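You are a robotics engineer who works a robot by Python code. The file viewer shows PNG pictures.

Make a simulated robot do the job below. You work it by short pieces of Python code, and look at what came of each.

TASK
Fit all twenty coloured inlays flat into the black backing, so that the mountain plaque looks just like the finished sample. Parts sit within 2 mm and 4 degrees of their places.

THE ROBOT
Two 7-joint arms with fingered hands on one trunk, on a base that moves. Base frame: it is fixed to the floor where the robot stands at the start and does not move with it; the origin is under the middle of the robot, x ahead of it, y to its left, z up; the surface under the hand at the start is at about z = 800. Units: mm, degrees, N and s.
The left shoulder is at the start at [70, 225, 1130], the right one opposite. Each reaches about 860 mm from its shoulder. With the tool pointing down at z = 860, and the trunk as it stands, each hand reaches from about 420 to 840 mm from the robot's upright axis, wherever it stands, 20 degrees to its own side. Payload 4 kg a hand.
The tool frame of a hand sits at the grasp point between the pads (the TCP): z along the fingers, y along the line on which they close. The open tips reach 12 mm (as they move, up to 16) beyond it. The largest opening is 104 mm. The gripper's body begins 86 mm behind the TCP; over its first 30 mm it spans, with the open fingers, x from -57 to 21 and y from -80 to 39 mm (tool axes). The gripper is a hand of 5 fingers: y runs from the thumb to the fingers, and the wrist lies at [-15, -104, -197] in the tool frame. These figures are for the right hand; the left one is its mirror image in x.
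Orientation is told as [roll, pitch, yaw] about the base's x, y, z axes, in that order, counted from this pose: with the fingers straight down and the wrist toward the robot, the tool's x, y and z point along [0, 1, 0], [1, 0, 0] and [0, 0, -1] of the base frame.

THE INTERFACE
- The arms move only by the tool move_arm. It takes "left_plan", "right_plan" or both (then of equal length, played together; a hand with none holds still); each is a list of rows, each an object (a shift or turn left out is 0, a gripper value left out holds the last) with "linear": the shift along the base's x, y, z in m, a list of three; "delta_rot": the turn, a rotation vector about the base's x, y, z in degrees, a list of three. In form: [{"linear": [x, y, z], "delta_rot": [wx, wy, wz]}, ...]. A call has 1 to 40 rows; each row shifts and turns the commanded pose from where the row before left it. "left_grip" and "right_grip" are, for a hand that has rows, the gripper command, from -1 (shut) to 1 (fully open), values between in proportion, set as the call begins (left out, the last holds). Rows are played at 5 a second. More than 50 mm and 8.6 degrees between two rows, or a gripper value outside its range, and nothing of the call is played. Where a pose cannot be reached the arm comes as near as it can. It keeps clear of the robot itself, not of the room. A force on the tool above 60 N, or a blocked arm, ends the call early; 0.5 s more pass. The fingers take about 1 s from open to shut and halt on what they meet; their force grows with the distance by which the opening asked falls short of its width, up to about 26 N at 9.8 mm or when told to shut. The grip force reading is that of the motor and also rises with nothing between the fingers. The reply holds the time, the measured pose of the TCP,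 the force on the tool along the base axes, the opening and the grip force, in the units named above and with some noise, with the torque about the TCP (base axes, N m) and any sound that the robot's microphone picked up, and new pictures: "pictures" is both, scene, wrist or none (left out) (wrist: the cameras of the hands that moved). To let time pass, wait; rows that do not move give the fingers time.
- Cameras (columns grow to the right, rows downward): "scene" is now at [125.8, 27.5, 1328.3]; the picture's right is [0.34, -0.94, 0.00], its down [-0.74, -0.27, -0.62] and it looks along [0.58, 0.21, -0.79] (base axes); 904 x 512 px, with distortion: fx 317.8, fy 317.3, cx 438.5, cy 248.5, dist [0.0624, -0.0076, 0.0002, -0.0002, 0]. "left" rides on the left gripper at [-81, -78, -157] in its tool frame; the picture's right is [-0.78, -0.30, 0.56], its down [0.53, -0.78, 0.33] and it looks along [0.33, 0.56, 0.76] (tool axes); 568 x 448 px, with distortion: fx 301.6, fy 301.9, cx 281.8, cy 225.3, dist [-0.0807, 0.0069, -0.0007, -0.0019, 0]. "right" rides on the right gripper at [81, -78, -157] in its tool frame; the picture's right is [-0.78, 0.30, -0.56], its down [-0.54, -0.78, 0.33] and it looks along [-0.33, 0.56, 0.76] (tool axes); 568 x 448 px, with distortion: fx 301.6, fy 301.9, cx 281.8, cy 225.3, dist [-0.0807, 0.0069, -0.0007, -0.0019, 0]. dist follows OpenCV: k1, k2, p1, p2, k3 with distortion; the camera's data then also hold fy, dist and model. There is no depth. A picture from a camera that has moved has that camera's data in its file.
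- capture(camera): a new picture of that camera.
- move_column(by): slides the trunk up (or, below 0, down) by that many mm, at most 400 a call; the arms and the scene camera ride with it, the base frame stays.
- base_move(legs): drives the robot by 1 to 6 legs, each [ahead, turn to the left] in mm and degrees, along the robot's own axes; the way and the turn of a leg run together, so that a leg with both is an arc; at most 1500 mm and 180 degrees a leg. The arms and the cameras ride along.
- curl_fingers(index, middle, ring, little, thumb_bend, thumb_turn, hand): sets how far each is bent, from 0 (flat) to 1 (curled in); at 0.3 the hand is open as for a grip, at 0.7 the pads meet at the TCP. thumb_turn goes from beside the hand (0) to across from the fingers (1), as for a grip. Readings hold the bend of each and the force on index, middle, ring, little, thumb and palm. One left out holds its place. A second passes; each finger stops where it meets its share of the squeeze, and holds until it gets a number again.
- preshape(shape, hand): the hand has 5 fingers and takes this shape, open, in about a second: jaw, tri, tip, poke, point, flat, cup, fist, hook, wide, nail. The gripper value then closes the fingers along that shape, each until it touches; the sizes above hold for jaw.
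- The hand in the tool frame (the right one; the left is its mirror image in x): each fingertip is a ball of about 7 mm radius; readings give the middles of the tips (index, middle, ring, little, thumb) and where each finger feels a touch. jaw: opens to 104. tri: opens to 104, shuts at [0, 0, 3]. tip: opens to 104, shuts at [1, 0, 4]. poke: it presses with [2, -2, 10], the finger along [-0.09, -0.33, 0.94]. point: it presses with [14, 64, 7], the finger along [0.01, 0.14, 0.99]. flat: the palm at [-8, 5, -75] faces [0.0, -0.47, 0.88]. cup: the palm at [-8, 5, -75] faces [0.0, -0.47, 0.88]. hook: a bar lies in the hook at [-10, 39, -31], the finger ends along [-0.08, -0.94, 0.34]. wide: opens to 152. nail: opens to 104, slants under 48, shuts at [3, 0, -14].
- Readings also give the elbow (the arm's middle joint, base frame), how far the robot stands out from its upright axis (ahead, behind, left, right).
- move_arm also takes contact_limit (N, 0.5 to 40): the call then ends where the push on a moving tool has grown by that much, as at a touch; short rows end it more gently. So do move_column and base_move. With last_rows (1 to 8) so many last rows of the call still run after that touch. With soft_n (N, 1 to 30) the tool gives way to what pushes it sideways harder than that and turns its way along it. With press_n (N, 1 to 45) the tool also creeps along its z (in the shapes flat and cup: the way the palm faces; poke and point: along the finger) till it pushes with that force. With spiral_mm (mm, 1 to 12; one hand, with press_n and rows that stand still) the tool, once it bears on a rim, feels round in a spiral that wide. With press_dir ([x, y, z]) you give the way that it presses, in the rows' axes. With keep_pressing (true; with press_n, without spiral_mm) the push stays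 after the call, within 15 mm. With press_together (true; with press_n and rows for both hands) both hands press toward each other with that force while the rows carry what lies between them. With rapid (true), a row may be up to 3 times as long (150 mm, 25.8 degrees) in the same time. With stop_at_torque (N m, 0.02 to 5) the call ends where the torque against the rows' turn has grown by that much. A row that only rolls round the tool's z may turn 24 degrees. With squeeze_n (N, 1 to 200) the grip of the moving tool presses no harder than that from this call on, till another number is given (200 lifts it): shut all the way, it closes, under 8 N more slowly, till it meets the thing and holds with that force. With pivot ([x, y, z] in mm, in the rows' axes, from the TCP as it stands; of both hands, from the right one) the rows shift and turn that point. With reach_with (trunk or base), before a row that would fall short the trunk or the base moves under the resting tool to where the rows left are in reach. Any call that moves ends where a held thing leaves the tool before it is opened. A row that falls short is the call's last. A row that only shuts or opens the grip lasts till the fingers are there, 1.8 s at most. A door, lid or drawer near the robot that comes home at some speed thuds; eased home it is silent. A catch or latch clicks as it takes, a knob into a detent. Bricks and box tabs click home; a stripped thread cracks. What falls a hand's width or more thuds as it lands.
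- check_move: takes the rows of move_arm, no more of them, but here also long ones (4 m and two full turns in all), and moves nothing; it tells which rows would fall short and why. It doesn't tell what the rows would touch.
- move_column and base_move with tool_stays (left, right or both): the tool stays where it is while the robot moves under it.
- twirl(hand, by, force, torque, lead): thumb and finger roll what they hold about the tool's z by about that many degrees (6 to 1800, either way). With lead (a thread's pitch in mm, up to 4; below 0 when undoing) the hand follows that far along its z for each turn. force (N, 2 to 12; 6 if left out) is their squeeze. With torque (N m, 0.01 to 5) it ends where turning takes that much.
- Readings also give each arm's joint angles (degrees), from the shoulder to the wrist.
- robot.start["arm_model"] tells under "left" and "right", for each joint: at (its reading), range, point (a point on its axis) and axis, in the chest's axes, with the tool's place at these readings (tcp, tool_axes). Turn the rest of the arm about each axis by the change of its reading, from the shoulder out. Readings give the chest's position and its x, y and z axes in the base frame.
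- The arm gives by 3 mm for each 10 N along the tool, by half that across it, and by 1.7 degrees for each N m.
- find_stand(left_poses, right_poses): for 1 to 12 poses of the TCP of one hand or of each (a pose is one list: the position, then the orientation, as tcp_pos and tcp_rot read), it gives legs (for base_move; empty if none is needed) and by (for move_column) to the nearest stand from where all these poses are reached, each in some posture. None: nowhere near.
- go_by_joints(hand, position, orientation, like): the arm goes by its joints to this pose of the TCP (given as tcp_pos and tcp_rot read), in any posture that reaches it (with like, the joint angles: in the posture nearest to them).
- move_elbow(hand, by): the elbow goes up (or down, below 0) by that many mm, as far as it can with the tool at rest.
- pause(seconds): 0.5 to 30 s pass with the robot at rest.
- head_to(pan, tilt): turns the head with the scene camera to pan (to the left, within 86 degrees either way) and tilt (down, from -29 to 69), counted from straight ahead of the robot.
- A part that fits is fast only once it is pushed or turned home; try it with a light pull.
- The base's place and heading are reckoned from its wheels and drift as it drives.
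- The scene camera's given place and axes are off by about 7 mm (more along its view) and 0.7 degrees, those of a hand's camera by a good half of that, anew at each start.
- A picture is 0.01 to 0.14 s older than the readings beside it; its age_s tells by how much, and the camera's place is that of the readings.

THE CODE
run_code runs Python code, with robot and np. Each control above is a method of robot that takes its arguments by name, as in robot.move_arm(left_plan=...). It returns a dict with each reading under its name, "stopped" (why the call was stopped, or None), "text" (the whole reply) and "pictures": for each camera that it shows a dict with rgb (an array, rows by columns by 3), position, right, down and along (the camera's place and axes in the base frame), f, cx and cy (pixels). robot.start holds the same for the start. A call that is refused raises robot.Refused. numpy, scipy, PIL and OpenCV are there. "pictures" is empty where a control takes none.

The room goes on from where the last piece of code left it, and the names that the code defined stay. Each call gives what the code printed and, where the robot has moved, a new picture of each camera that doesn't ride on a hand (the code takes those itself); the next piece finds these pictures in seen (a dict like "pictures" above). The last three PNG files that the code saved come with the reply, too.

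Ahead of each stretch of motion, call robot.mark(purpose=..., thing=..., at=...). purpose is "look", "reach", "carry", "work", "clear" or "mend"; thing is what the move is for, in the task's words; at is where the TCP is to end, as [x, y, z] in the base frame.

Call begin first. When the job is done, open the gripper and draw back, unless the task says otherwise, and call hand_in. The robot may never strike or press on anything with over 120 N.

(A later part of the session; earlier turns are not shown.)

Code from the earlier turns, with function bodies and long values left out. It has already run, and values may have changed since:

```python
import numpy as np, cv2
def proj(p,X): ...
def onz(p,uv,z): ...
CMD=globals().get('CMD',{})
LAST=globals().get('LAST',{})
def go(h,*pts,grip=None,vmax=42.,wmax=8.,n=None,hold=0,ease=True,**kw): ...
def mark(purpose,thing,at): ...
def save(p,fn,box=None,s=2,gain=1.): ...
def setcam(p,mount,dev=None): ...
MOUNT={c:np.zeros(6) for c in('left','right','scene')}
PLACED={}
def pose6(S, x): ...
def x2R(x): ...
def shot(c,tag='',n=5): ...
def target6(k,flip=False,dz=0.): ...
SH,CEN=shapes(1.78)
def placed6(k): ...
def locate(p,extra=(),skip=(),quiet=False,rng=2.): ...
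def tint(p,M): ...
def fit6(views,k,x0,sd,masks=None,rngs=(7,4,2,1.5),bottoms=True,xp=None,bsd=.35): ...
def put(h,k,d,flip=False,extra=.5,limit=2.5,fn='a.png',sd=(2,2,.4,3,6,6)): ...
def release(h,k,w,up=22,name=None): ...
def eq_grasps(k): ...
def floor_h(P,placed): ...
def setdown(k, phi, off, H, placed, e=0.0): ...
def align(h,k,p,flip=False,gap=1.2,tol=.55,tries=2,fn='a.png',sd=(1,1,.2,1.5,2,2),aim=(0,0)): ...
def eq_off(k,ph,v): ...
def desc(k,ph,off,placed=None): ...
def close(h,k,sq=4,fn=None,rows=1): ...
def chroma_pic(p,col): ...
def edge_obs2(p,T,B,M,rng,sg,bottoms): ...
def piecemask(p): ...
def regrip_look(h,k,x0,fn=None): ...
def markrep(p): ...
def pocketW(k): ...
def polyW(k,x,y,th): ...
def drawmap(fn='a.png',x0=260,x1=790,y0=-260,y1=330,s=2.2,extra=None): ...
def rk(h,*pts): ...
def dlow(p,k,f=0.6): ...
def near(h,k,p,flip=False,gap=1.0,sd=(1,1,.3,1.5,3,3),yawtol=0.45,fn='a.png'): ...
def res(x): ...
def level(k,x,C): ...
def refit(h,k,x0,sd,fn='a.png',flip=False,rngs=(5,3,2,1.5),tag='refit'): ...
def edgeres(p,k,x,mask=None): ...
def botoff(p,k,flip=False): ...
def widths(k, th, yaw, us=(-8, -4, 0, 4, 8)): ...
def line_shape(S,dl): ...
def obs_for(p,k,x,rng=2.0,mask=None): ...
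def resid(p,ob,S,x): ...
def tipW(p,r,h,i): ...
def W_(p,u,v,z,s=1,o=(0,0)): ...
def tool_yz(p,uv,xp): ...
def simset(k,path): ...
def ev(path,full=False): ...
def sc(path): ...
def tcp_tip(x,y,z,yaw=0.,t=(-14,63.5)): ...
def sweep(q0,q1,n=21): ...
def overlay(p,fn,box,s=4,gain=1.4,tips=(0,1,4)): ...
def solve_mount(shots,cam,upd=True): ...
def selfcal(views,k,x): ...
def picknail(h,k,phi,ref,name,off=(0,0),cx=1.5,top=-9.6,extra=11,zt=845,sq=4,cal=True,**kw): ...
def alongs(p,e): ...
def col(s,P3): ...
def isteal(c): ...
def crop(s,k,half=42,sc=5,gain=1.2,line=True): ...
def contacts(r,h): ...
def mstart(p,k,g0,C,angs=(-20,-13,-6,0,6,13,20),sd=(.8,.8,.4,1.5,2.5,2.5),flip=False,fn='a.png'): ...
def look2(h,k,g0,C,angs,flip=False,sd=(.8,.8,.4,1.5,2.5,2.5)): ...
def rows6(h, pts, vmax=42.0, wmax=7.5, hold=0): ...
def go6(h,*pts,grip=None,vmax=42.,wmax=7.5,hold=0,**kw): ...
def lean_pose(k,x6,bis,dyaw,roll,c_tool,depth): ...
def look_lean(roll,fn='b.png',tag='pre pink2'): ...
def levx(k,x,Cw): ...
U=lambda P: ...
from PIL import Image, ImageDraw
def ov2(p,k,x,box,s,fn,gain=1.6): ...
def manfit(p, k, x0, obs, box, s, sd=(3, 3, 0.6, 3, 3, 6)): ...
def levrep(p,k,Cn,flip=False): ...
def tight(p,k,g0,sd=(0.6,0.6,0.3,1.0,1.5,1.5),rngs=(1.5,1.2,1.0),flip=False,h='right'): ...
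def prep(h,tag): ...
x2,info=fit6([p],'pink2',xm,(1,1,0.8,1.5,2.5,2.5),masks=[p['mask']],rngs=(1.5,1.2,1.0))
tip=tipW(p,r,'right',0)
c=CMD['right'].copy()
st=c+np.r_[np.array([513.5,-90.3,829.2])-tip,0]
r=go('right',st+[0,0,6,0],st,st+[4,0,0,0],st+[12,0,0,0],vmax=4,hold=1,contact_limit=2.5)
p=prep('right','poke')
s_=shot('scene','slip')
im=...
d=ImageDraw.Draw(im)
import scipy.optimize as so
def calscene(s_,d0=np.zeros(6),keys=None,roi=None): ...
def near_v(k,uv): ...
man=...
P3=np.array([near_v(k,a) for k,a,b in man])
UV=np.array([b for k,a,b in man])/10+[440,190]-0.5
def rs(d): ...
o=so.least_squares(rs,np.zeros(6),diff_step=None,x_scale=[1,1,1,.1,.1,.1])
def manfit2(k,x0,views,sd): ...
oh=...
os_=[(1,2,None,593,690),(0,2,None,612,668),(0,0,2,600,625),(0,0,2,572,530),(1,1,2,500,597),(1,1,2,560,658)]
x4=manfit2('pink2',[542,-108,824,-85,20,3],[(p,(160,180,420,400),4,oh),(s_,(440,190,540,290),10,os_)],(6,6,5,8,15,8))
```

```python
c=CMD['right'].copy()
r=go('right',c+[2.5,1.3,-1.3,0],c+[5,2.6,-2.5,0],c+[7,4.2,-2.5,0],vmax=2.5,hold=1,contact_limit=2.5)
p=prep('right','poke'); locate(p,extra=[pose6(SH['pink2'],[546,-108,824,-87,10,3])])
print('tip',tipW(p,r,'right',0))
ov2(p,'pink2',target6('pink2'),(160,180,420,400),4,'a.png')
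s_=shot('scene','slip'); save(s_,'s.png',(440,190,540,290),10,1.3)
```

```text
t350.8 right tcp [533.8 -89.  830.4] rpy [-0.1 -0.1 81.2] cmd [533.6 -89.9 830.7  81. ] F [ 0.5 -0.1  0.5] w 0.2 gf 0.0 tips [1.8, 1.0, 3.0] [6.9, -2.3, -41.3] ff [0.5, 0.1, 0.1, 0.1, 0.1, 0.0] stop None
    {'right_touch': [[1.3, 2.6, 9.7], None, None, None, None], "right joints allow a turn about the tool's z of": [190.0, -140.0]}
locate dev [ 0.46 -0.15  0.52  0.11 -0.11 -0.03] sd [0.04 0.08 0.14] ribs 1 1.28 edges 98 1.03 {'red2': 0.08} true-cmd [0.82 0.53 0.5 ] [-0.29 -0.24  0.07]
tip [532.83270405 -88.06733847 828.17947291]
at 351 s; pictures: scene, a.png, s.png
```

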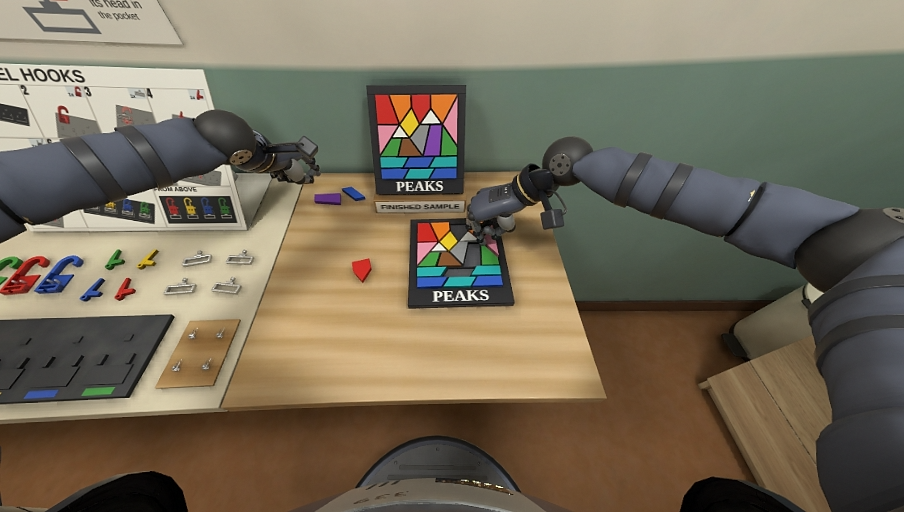

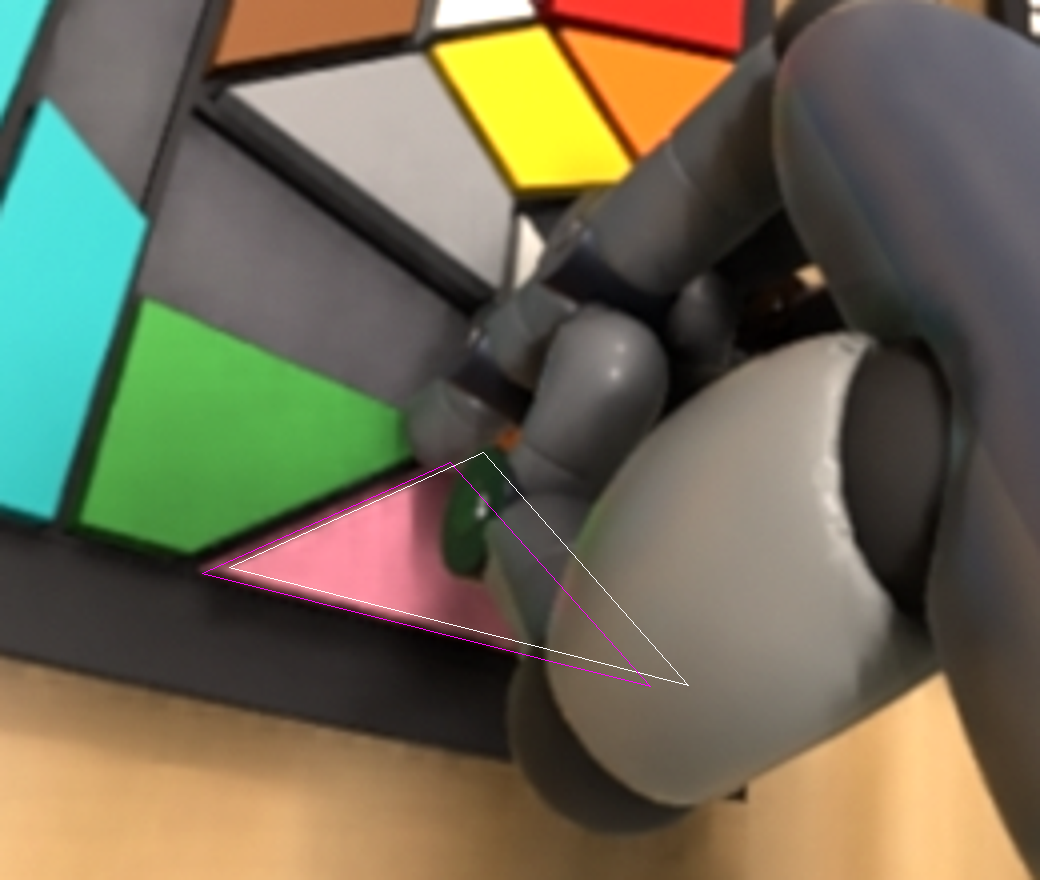

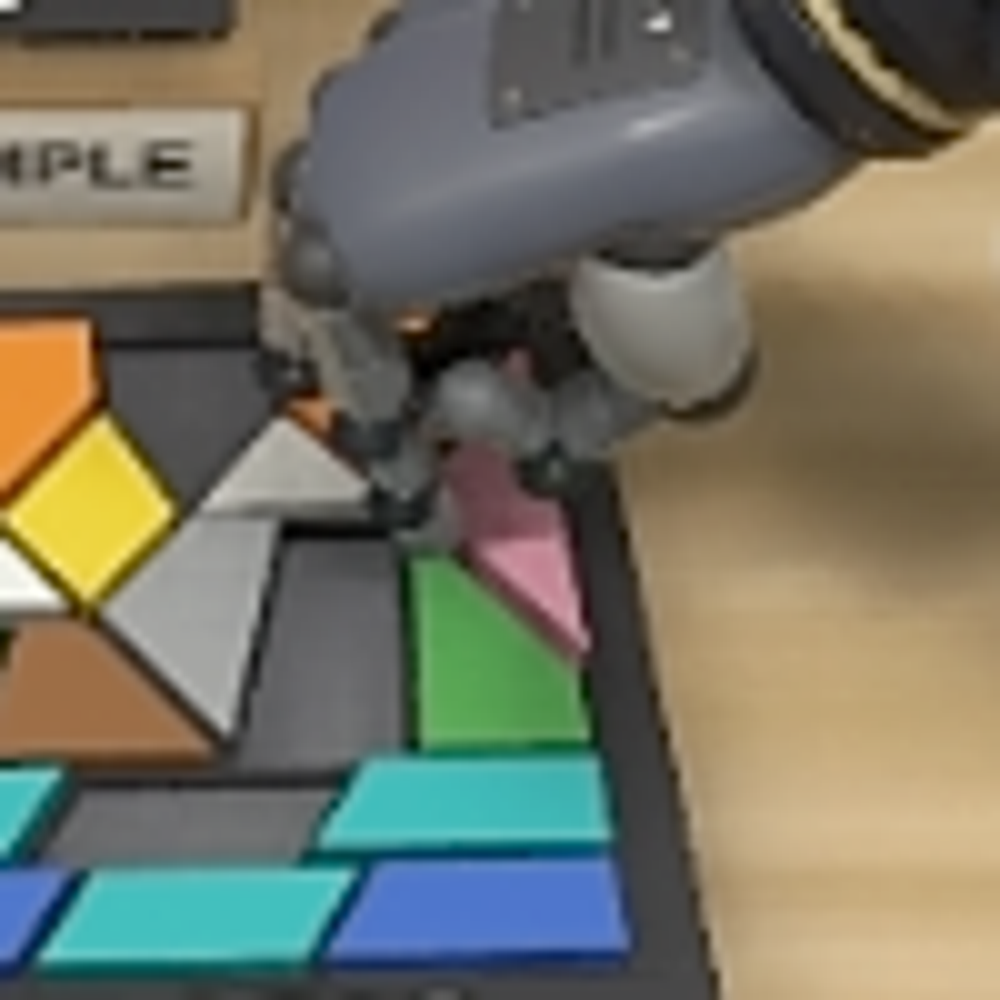

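```python
setcam(s_,MOUNT['scene'],o.x)
for x0 in ([548.3,-106,820.3,-87.5,0,0],[547,-106,823,-87.5,4,3]):
    xx,info=fit6([p],'pink2',np.array(x0,float),(2,2,2,2,4,4),masks=[p['mask']],rngs=(3,2,1.5,1.0)); print(np.round(xx,2),info['n'],info['rms']);p['x']=xx; botoff(p,'pink2')
ov2(p,'pink2',xx,(200,270,310,360),10,'a.png'); ov2(s_,'pink2',xx,(440,190,540,290),10,'s.png',1.3); save(p,'b.png',(200,270,310,360),10,1.6)
```

```text
[ 547.24 -106.59  819.79  -87.49    0.19   -0.49] 10 0.21
[[-1.0, -0.49, -0.15], [-1.03, -0.55, -0.49], [-0.99, -0.59, -0.91]]
[ 546.26 -106.79  822.57  -87.09    4.14    2.24] 9 0.07
[[-2.44, 0.41, -0.01], [-2.58, -0.14, 3.8], [-2.35, -0.41, 3.09]]
at 351 s; pictures: a.png, s.png, b.png
```

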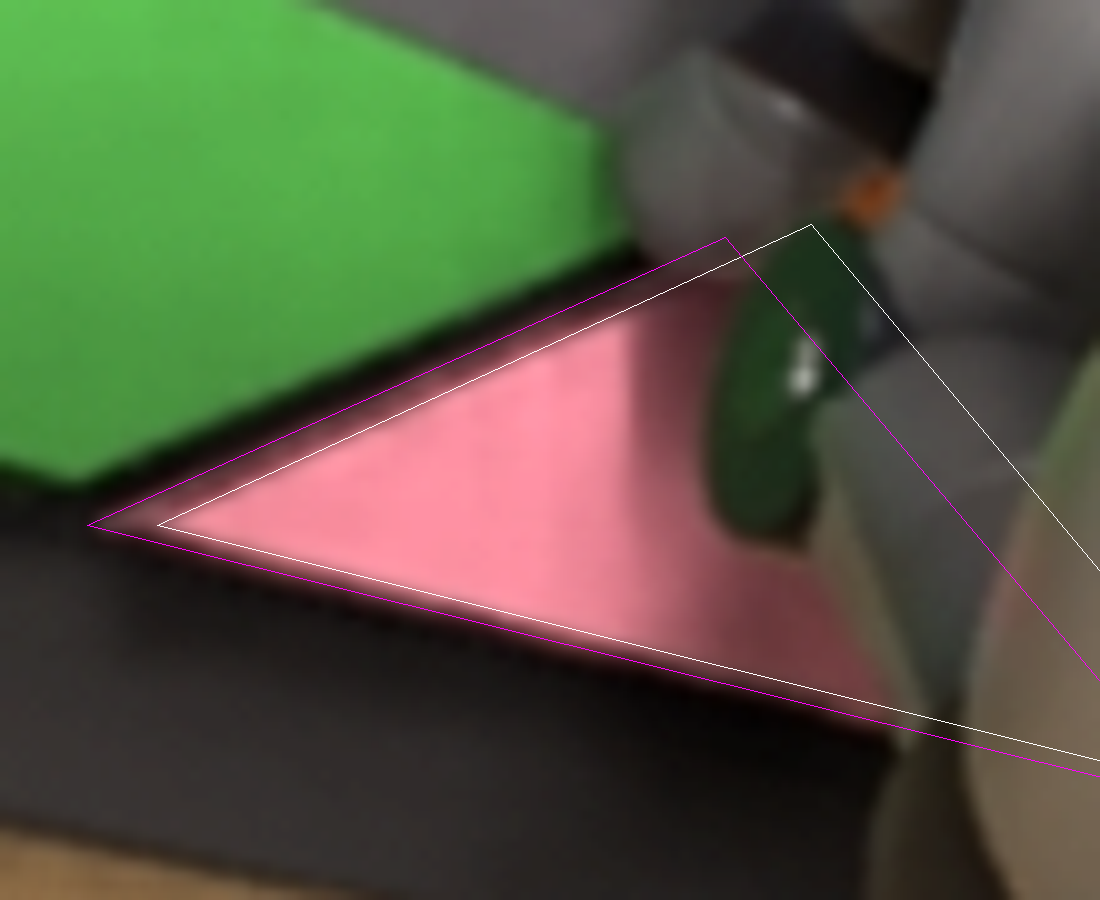

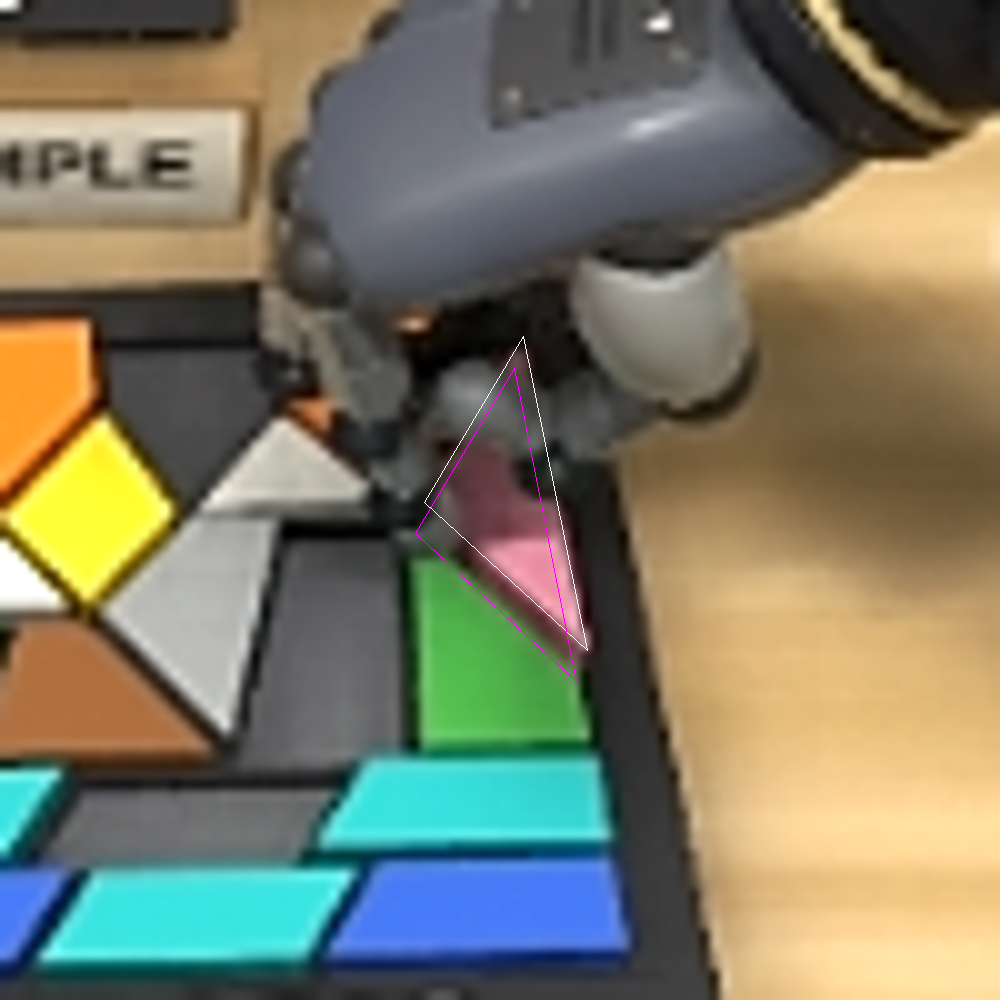

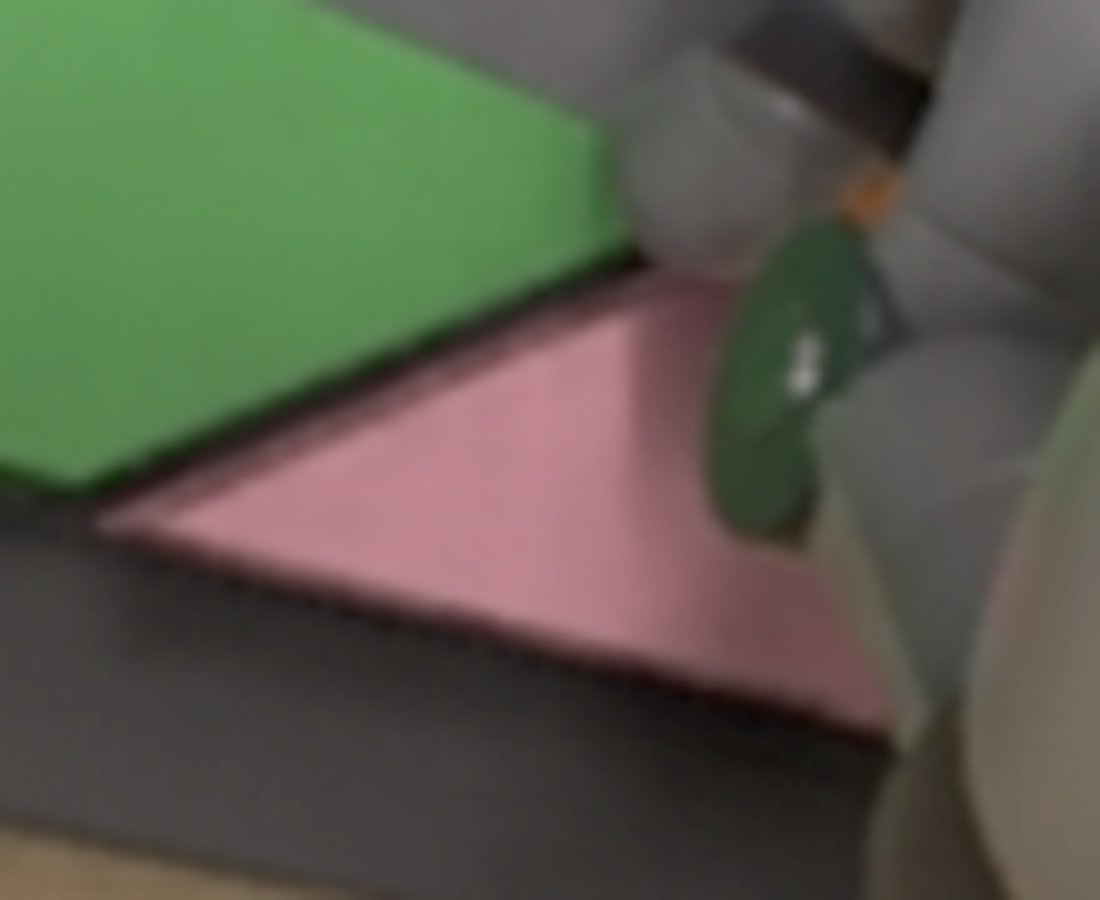

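```python
c=CMD['right'].copy()
r=go('right',c+[3.5,-0.2,0.5,0],vmax=1.5,hold=1,contact_limit=2.0)
p=prep('right','poke'); locate(p,extra=[pose6(SH['pink2'],[547,-106,822,-87.5,2,1])])
print('tip',tipW(p,r,'right',0))
for x0 in ([548.3,-106,820.3,-87.5,0,0],[547,-106,823,-87.5,4,3]):
    xx,info=fit6([p],'pink2',np.array(x0,float),(2,2,2,2,4,4),masks=[p['mask']],rngs=(3,2,1.5,1.0)); print(np.round(xx,2),info['n'],info['rms']);p['x']=xx; botoff(p,'pink2')
s_=shot('scene','slip'); save(s_,'s.png',(440,190,540,290),10,1.3); save(p,'b.png',(200,270,310,360),10,1.6)
```

```text
t352.1 right tcp [536.5 -88.9 830.7] rpy [-0.2 -0.2 81.1] cmd [537.1 -90.1 831.2  81. ] F [-1.7  1.1 -0.1] w 0.2 gf 0.2 tips [1.7, 0.5, 2.2] [6.9, -2.3, -41.3] ff [0.8, 0.1, 0.1, 0.0, 0.0, 0.0] stop None
    {'right_touch': [[0.5, -2.8, 7.1], None, None, None, None], "right joints allow a turn about the tool's z of": [190.0, -140.0]}
locate dev [ 0.81 -0.19  0.08  0.07 -0.13  0.01] sd [0.04 0.08 0.14] ribs 1 1.56 edges 94 1.01 {'red2': 0.07} true-cmd [0.23 1.29 0.16] [-0.28 -0.25  0.09]
tip [535.75980975 -88.01747614 829.14310944]
[ 547.34 -106.5   819.86  -87.58   -0.09    0.7 ] 11 0.18
[[-1.12, -0.52, -0.99], [-1.11, -0.5, -0.43], [-1.12, -0.49, 0.08]]
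[ 546.33 -106.79  822.61  -87.27    3.67    3.39] 10 0.17
[[-2.65, 0.2, -0.84], [-2.64, -0.2, 3.77], [-2.48, -0.39, 4.07]]
at 352 s; pictures: scene, s.png, b.png
```

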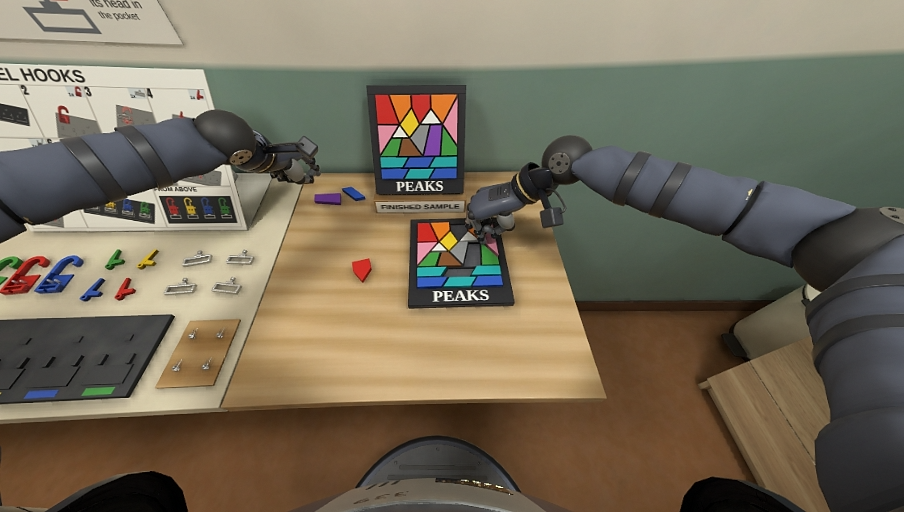

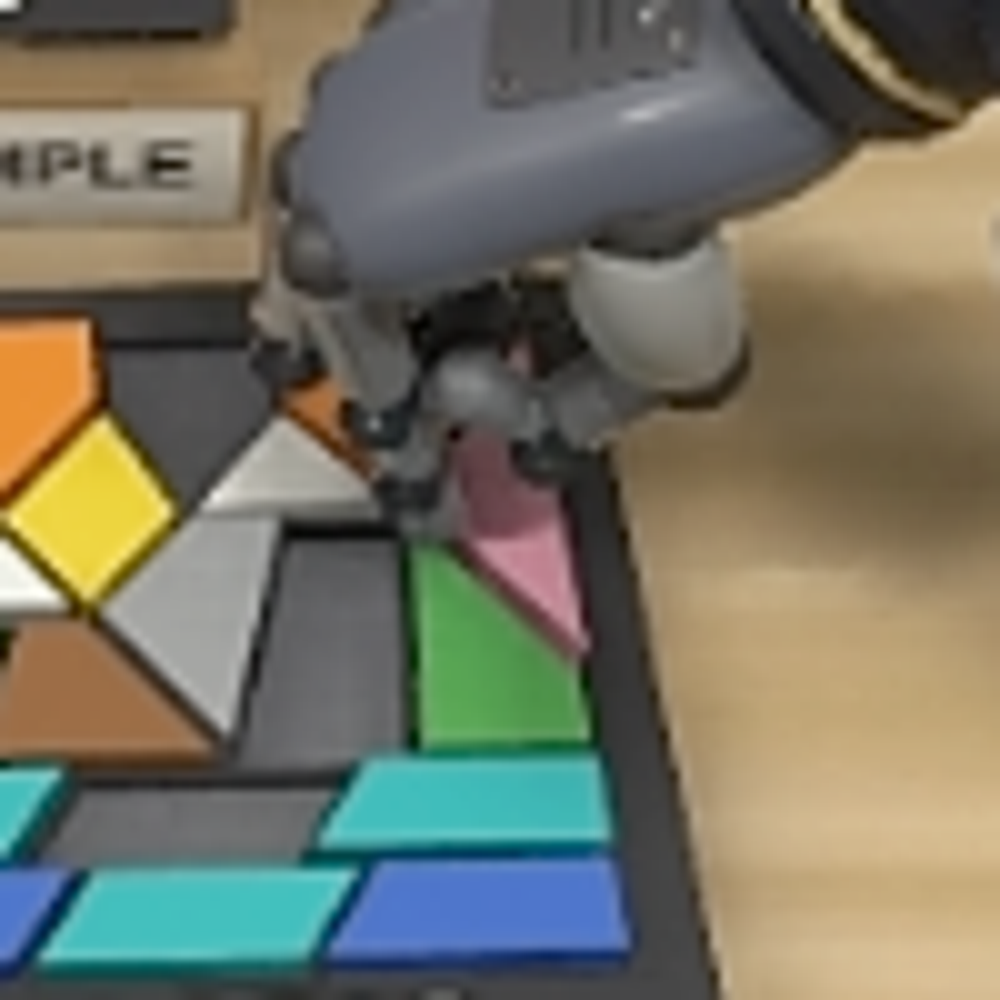

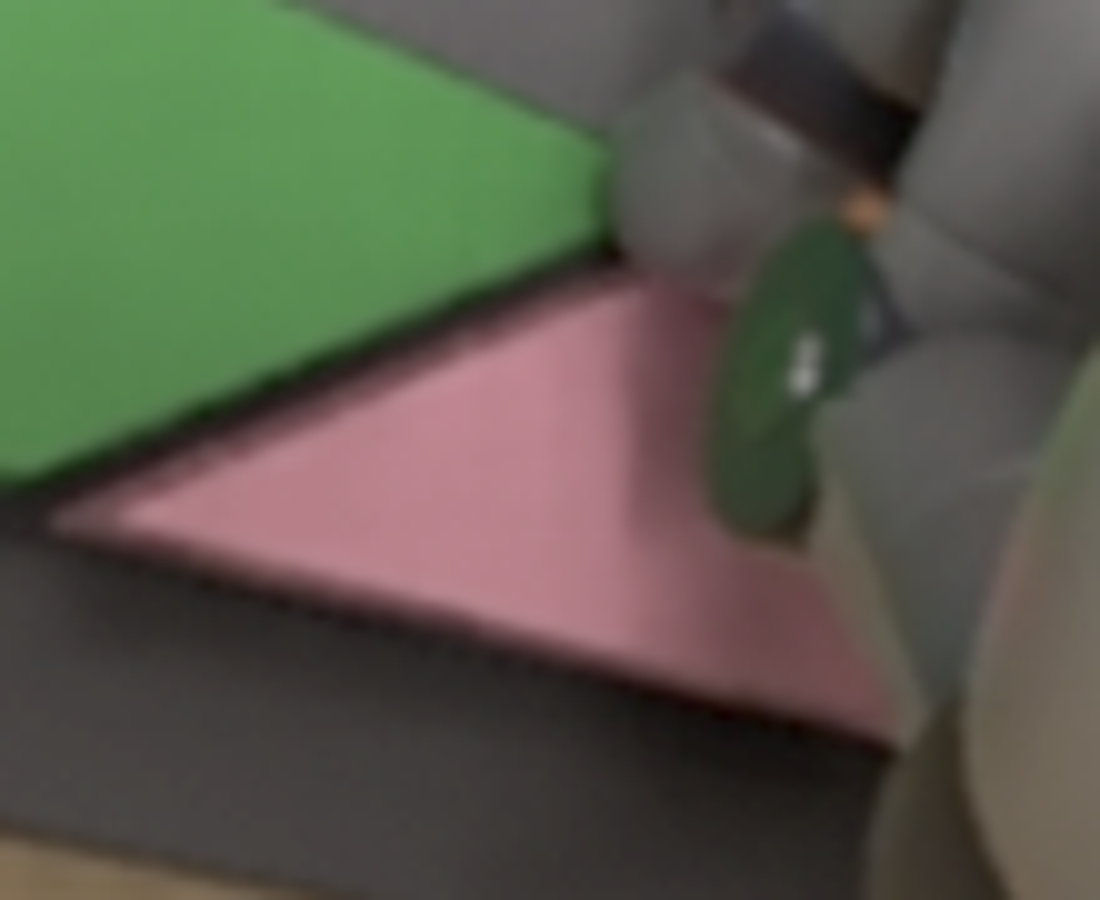

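```python
r=robot.pause(seconds=0.6); LAST['r']=r
print([l for l in r['text'].split('\n') if l.startswith('right') or 'force' in l])
print(np.round(pose6(SH['white1'],placed6('white1'))[0],1))
```

```text
['left_wrist_force: [-0.5, -0.1, -0.4]', 'left_mean force: [-0.01, 0.02, -0.14]', 'left_finger_force: 0.0', 'left_finger forces: [0.0, 0.1, 0.0, 0.0, 0.0, 0.0]', 'right_tcp_pos: [639.2, 37.3, 830.7]', 'right_tcp_rot: [-0.2, -0.1, 57.6]', 'right_wrist_force: [-0.8, 0.7, 0.0]', 'right_mean force: [-0.2, 0.57, 0.73]', 'right_wrist_torque: [0.0, 0.0, 0.01]', 'right_gripper_width: 0.2', 'right_finger_force: 0.0', 'right_shape: poke', 'right_bend: [0.71, 0.93, 0.95, 0.96, 1.0, 1.0]', 'right_finger forces: [0.9, 0.1, 0.0, 0.0, 0.0, 0.1]', 'right_fingertips: [[1.6, 1.1, 3.2], [-8.9, -3.9, -47.7], [-24.8, -6.7, -54.8], [-36.4, -9.8, -60.6], [6.9, -2.3, -41.3]]', 'right_touch: [[-0.9, -2.2, 7.3], -, -, -, -]', 'right_joint angles: [74.9, 40.7, -86.9, 91.5, 100.4, -52.3, -38.6]', 'right_elbow: [316.7, -186.4, 1066.6]']
[[537.3   2.7 820.3]
 [515.3  16.8 820.3]
 [517.4 -13.9 820.3]]
at 353 s; pictures: scene
```

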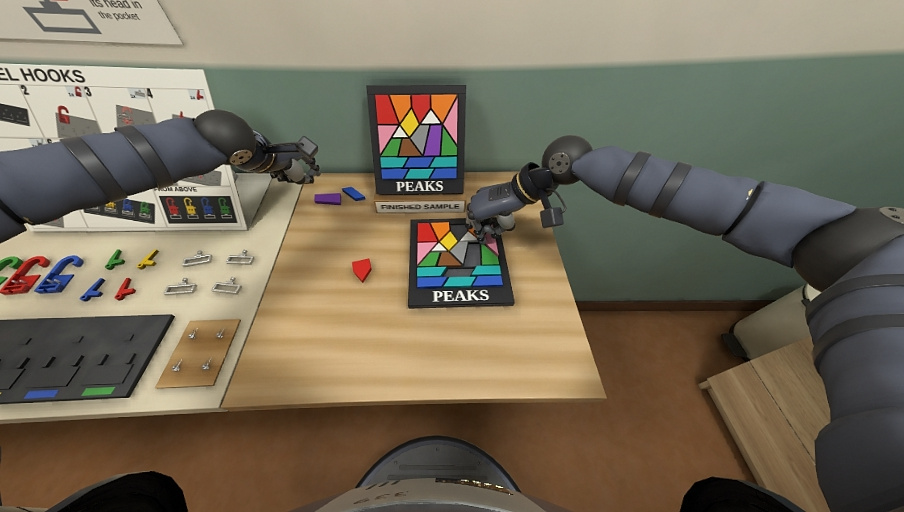

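```python
mark('look','pink inlay',[598,-84,856])
c=CMD['right'].copy()
r=go('right',c+[-1,1,9,0],[560,-86,853,81],[598,-84,856,81],vmax=25,hold=1)
p=prep('right','poke'); locate(p,extra=[pose6(SH['pink2'],[547,-106,822,-87.5,2,1])])
for x0 in ([548.3,-106,820.3,-87.5,0,0],[547,-106,823,-87.5,4,3]):
    xx,info=fit6([p],'pink2',np.array(x0,float),(2,2,2,2,4,4),masks=[p['mask']],rngs=(3,2,1.5,1.0)); print(np.round(xx,2),info['n'],info['rms']);p['x']=xx; botoff(p,'pink2')
u=np.array(proj(p,pose6(SH['pink2'],xx)[0])); b=(int(u[:,0].min()-20),int(u[:,1].min()-25),int(u[:,0].max()+25),int(u[:,1].max()+20)); print(b)
ov2(p,'pink2',xx,b,7,'a.png'); save(p,'b.png',b,7,1.8)
```

```text
t354.4 right tcp [597.7 -83.7 854.6] rpy [-0.2 -0.1 81. ] cmd [598. -84. 856.  81.] F [ 0.7  0.2 -0.3] w 0.2 gf 0.0 tips [3.0, -2.4, 2.2] [6.9, -2.3, -41.3] ff [0.0, 0.0, 0.0, 0.0, 0.0, 0.0] stop None
    {"right joints allow a turn about the tool's z of": [220.0, -70.0]}
locate dev [ 0.75  0.38  0.17  0.01 -0.03  0.03] sd [0.05 0.07 0.1 ] ribs 3 1.67 edges 130 0.9 {'red2': 0.18} true-cmd [ 0.44  0.59 -0.83] [-0.27 -0.16  0.05]
[ 546.53 -106.51  820.91  -87.38    3.61    2.59] 28 0.17
[[-2.28, 0.35, -1.91], [-2.27, 0.08, 1.99], [-2.19, -0.03, 1.8]]
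[ 546.19 -106.89  822.73  -87.38    3.68    2.64] 28 0.17
[[-2.64, -0.01, -0.13], [-2.63, -0.29, 3.83], [-2.54, -0.4, 3.64]]
(66, 248, 255, 358)
at 354 s; pictures: scene, a.png, b.png
```

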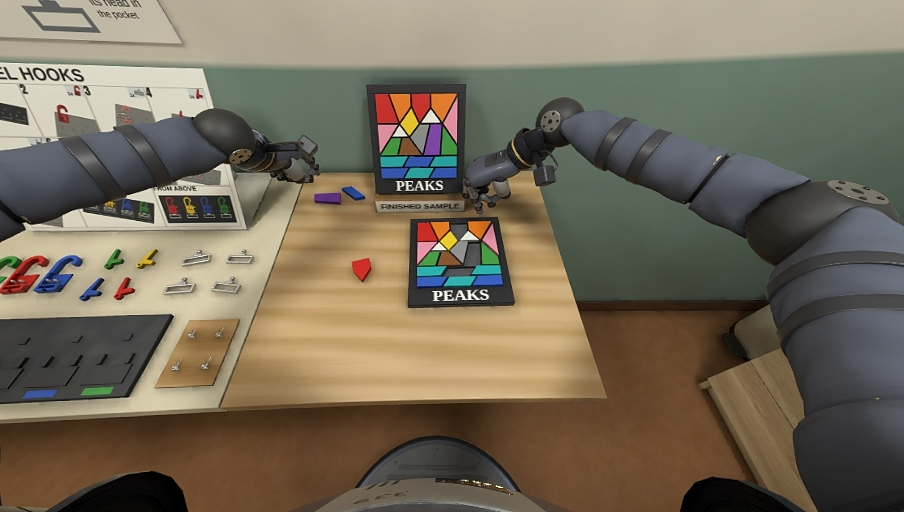

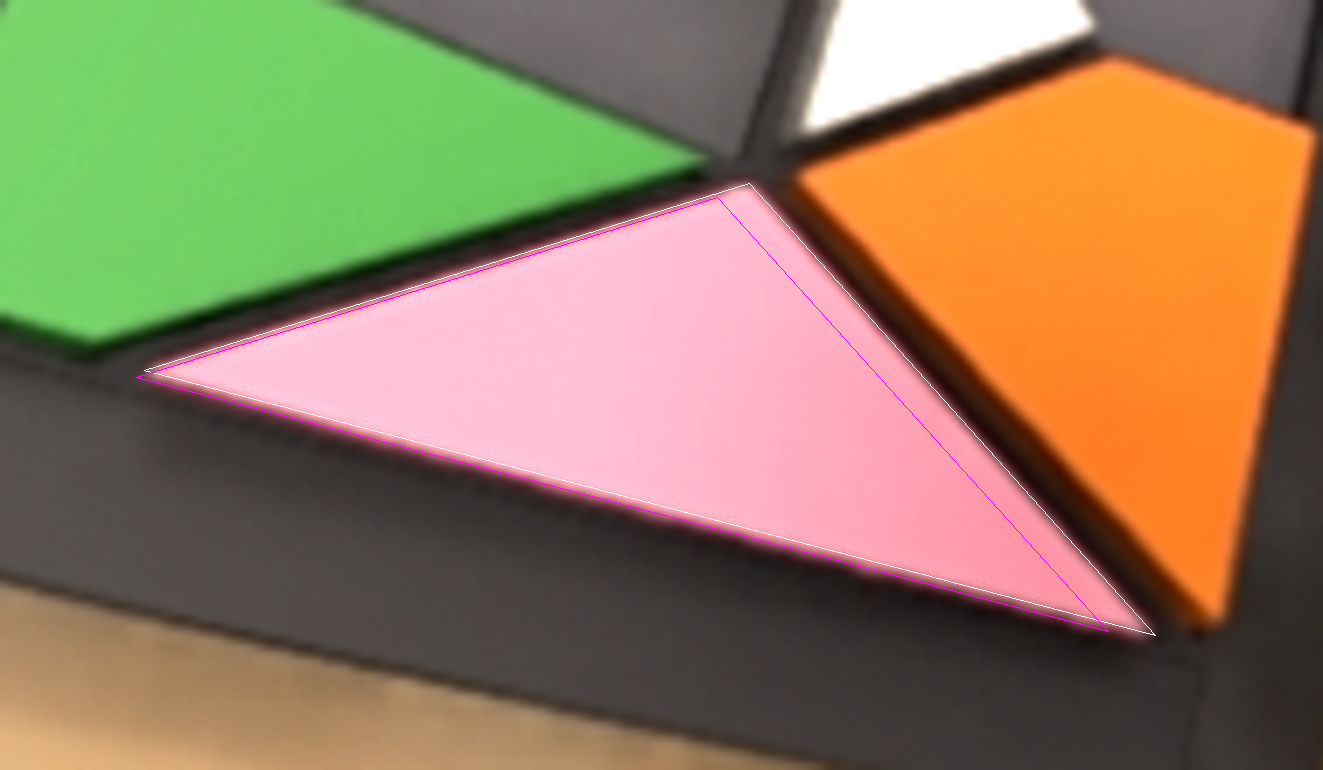

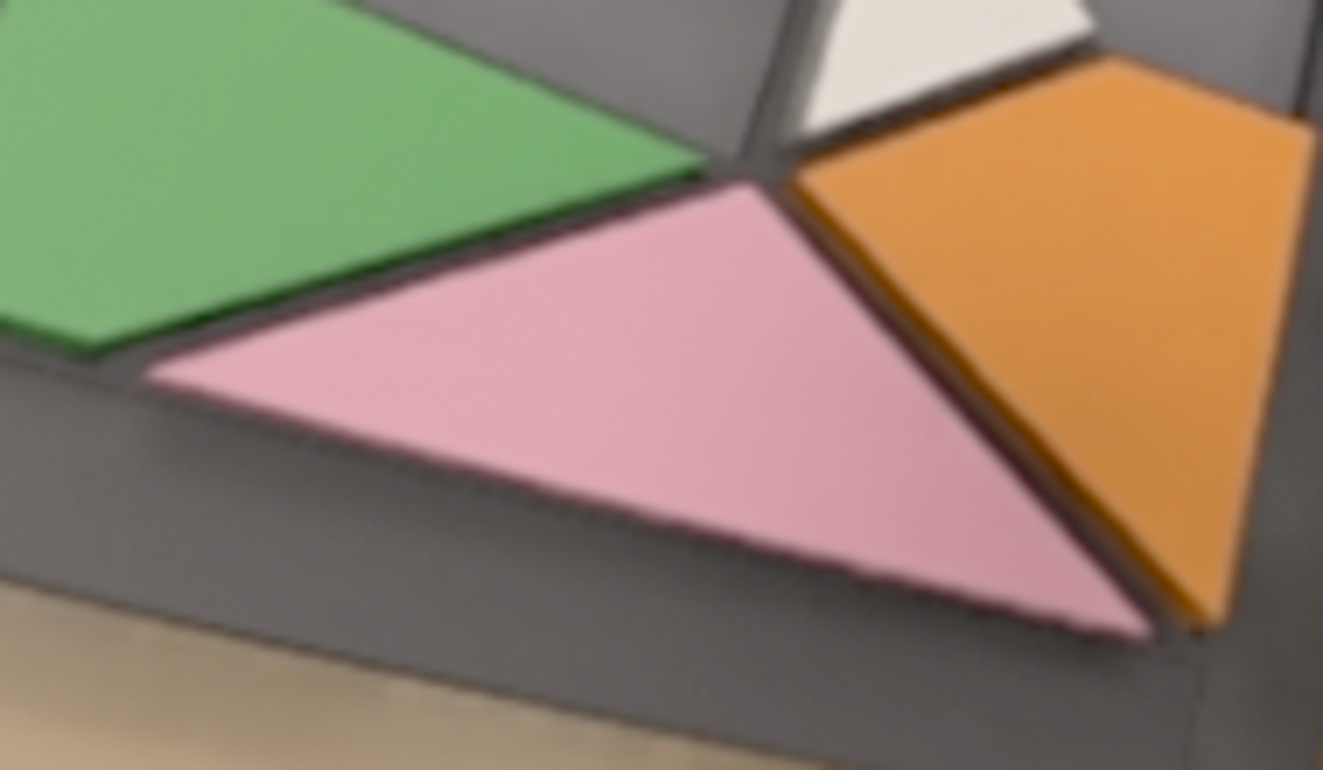

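```python
xp_=xx.copy()
tip=tipW(p,r,'right',0); c=CMD['right'].copy(); print(tip)
st=c+np.r_[np.array([495,-118.0,829.0])-tip,0]; st[2]-=1.3
mark('mend','pink inlay',st[:3]+[8,0,0])
r=go('right',[520,-108,850,81],st+[-1,0,9,0],st,vmax=28,hold=1)
p=prep('right','poke'); locate(p,extra=[pose6(SH['pink2'],xp_)])
print('tip',tipW(p,r,'right',0)); ov2(p,'pink2',xp_,(200,200,400,360),6,'a.png')
```

```text
[595.11501063 -85.30591697 852.95274098]
t356.2 right tcp [ 498.4 -117.4  830.8] rpy [-0.2 -0.1 81. ] cmd [ 497.9 -116.7  830.7   81. ] F [0.1 0.7 0.8] w 0.2 gf 0.0 tips [1.4, -1.1, 3.2] [6.9, -2.3, -41.3] ff [0.0, 0.1, 0.1, 0.1, 0.0, 0.1] stop None
    {"right joints allow a turn about the tool's z of": [180.0, -150.0]}
locate dev [ 0.74 -0.5  -0.1   0.06 -0.    0.06] sd [0.05 0.12 0.16] ribs 1 0.85 edges 68 0.65 {'red2': 0.18} true-cmd [ 1.42 -1.26  0.38] [-0.19 -0.17  0.05]
tip [ 497.7653868  -118.81898871  827.92305464]
at 356 s; pictures: scene, a.png
```

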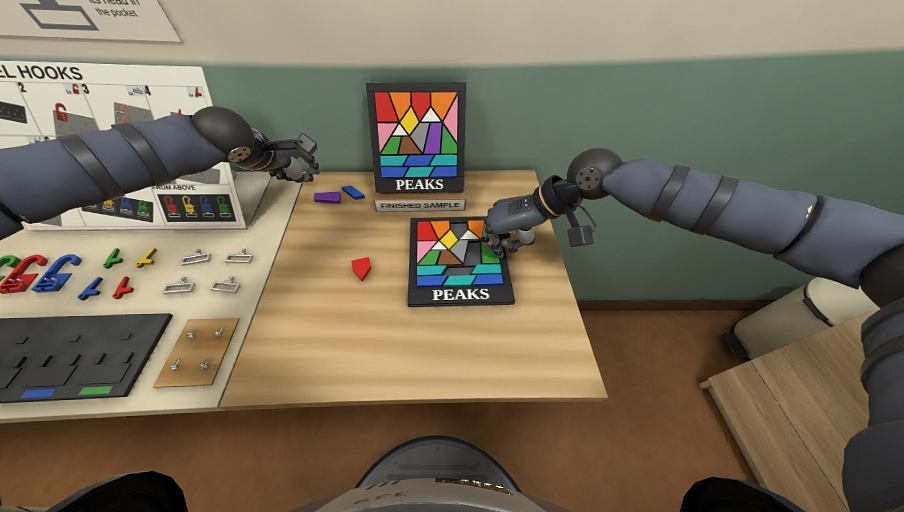

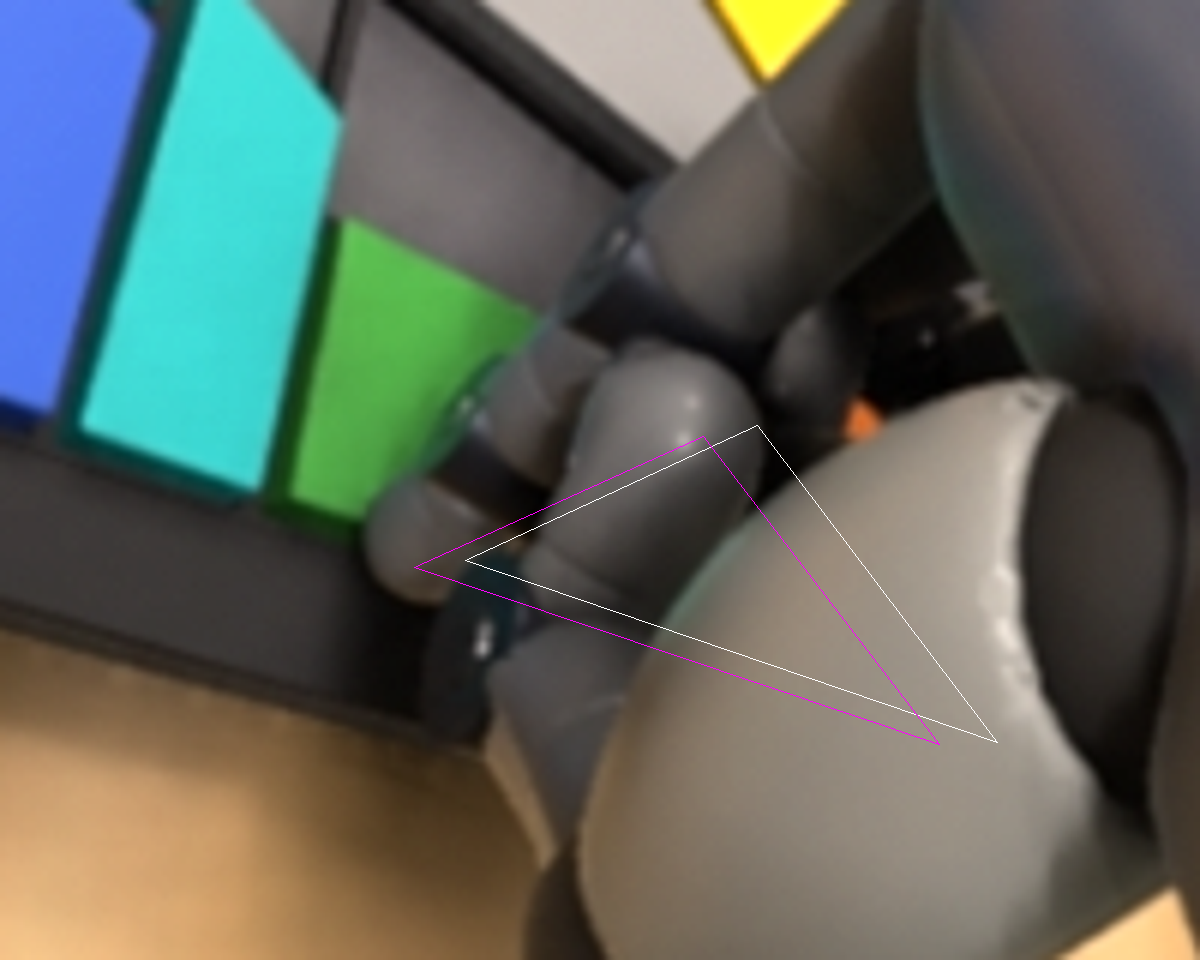

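```python
b_=np.array(onz(p,np.array([[200+423/6-0.5,200+546/6-0.5]]),828.0)).ravel(); print(b_)
dy=float(np.clip(-118.0-0.5*(b_[1]-118.8),-1.5,1.5)); print(dy)
c=CMD['right'].copy()
r=go('right',c+[1.2,dy,0,0],c+[5.8,dy,0,0],vmax=3,hold=1,contact_limit=2.0)
p=prep('right','poke'); locate(p,extra=[pose6(SH['pink2'],xp_)])
print('tip',tipW(p,r,'right',0)); s_=shot('scene','slip'); save(s_,'s.png',(440,190,540,290),10,1.3); save(p,'a.png',(200,200,400,360),6,1.6)
```

```text
[ 496.73985793 -120.02487357  828.        ]
1.4124367838981584
t357.6 right tcp [ 502.4 -115.8  830.3] rpy [-0.3 -0.1 81. ] cmd [ 502.4 -115.8  830.3   81. ] F [ 0.2 -0.2 -0.3] w 0.2 gf 0.0 tips [1.4, -1.1, 3.2] [6.9, -2.3, -41.3] ff [0.1, 0.0, 0.0, 0.0, 0.0, 0.0] stop stopped in row 5 (right hand): the force on the tool changed by as much as was asked; the commanded pose now lies on the row's line, as far along as the tool got
    {"right joints allow a turn about the tool's z of": [180.0, -150.0]}
locate dev [-0.09  0.38  0.69  0.09  0.01  0.09] sd [0.05 0.11 0.16] ribs 1 0.86 edges 75 0.69 {'red2': 0.15} true-cmd [-0.17  0.34  0.8 ] [-0.26 -0.24  0.05]
tip [ 500.7000409  -116.31571391  827.89336036]
at 358 s; pictures: scene, s.png, a.png
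```

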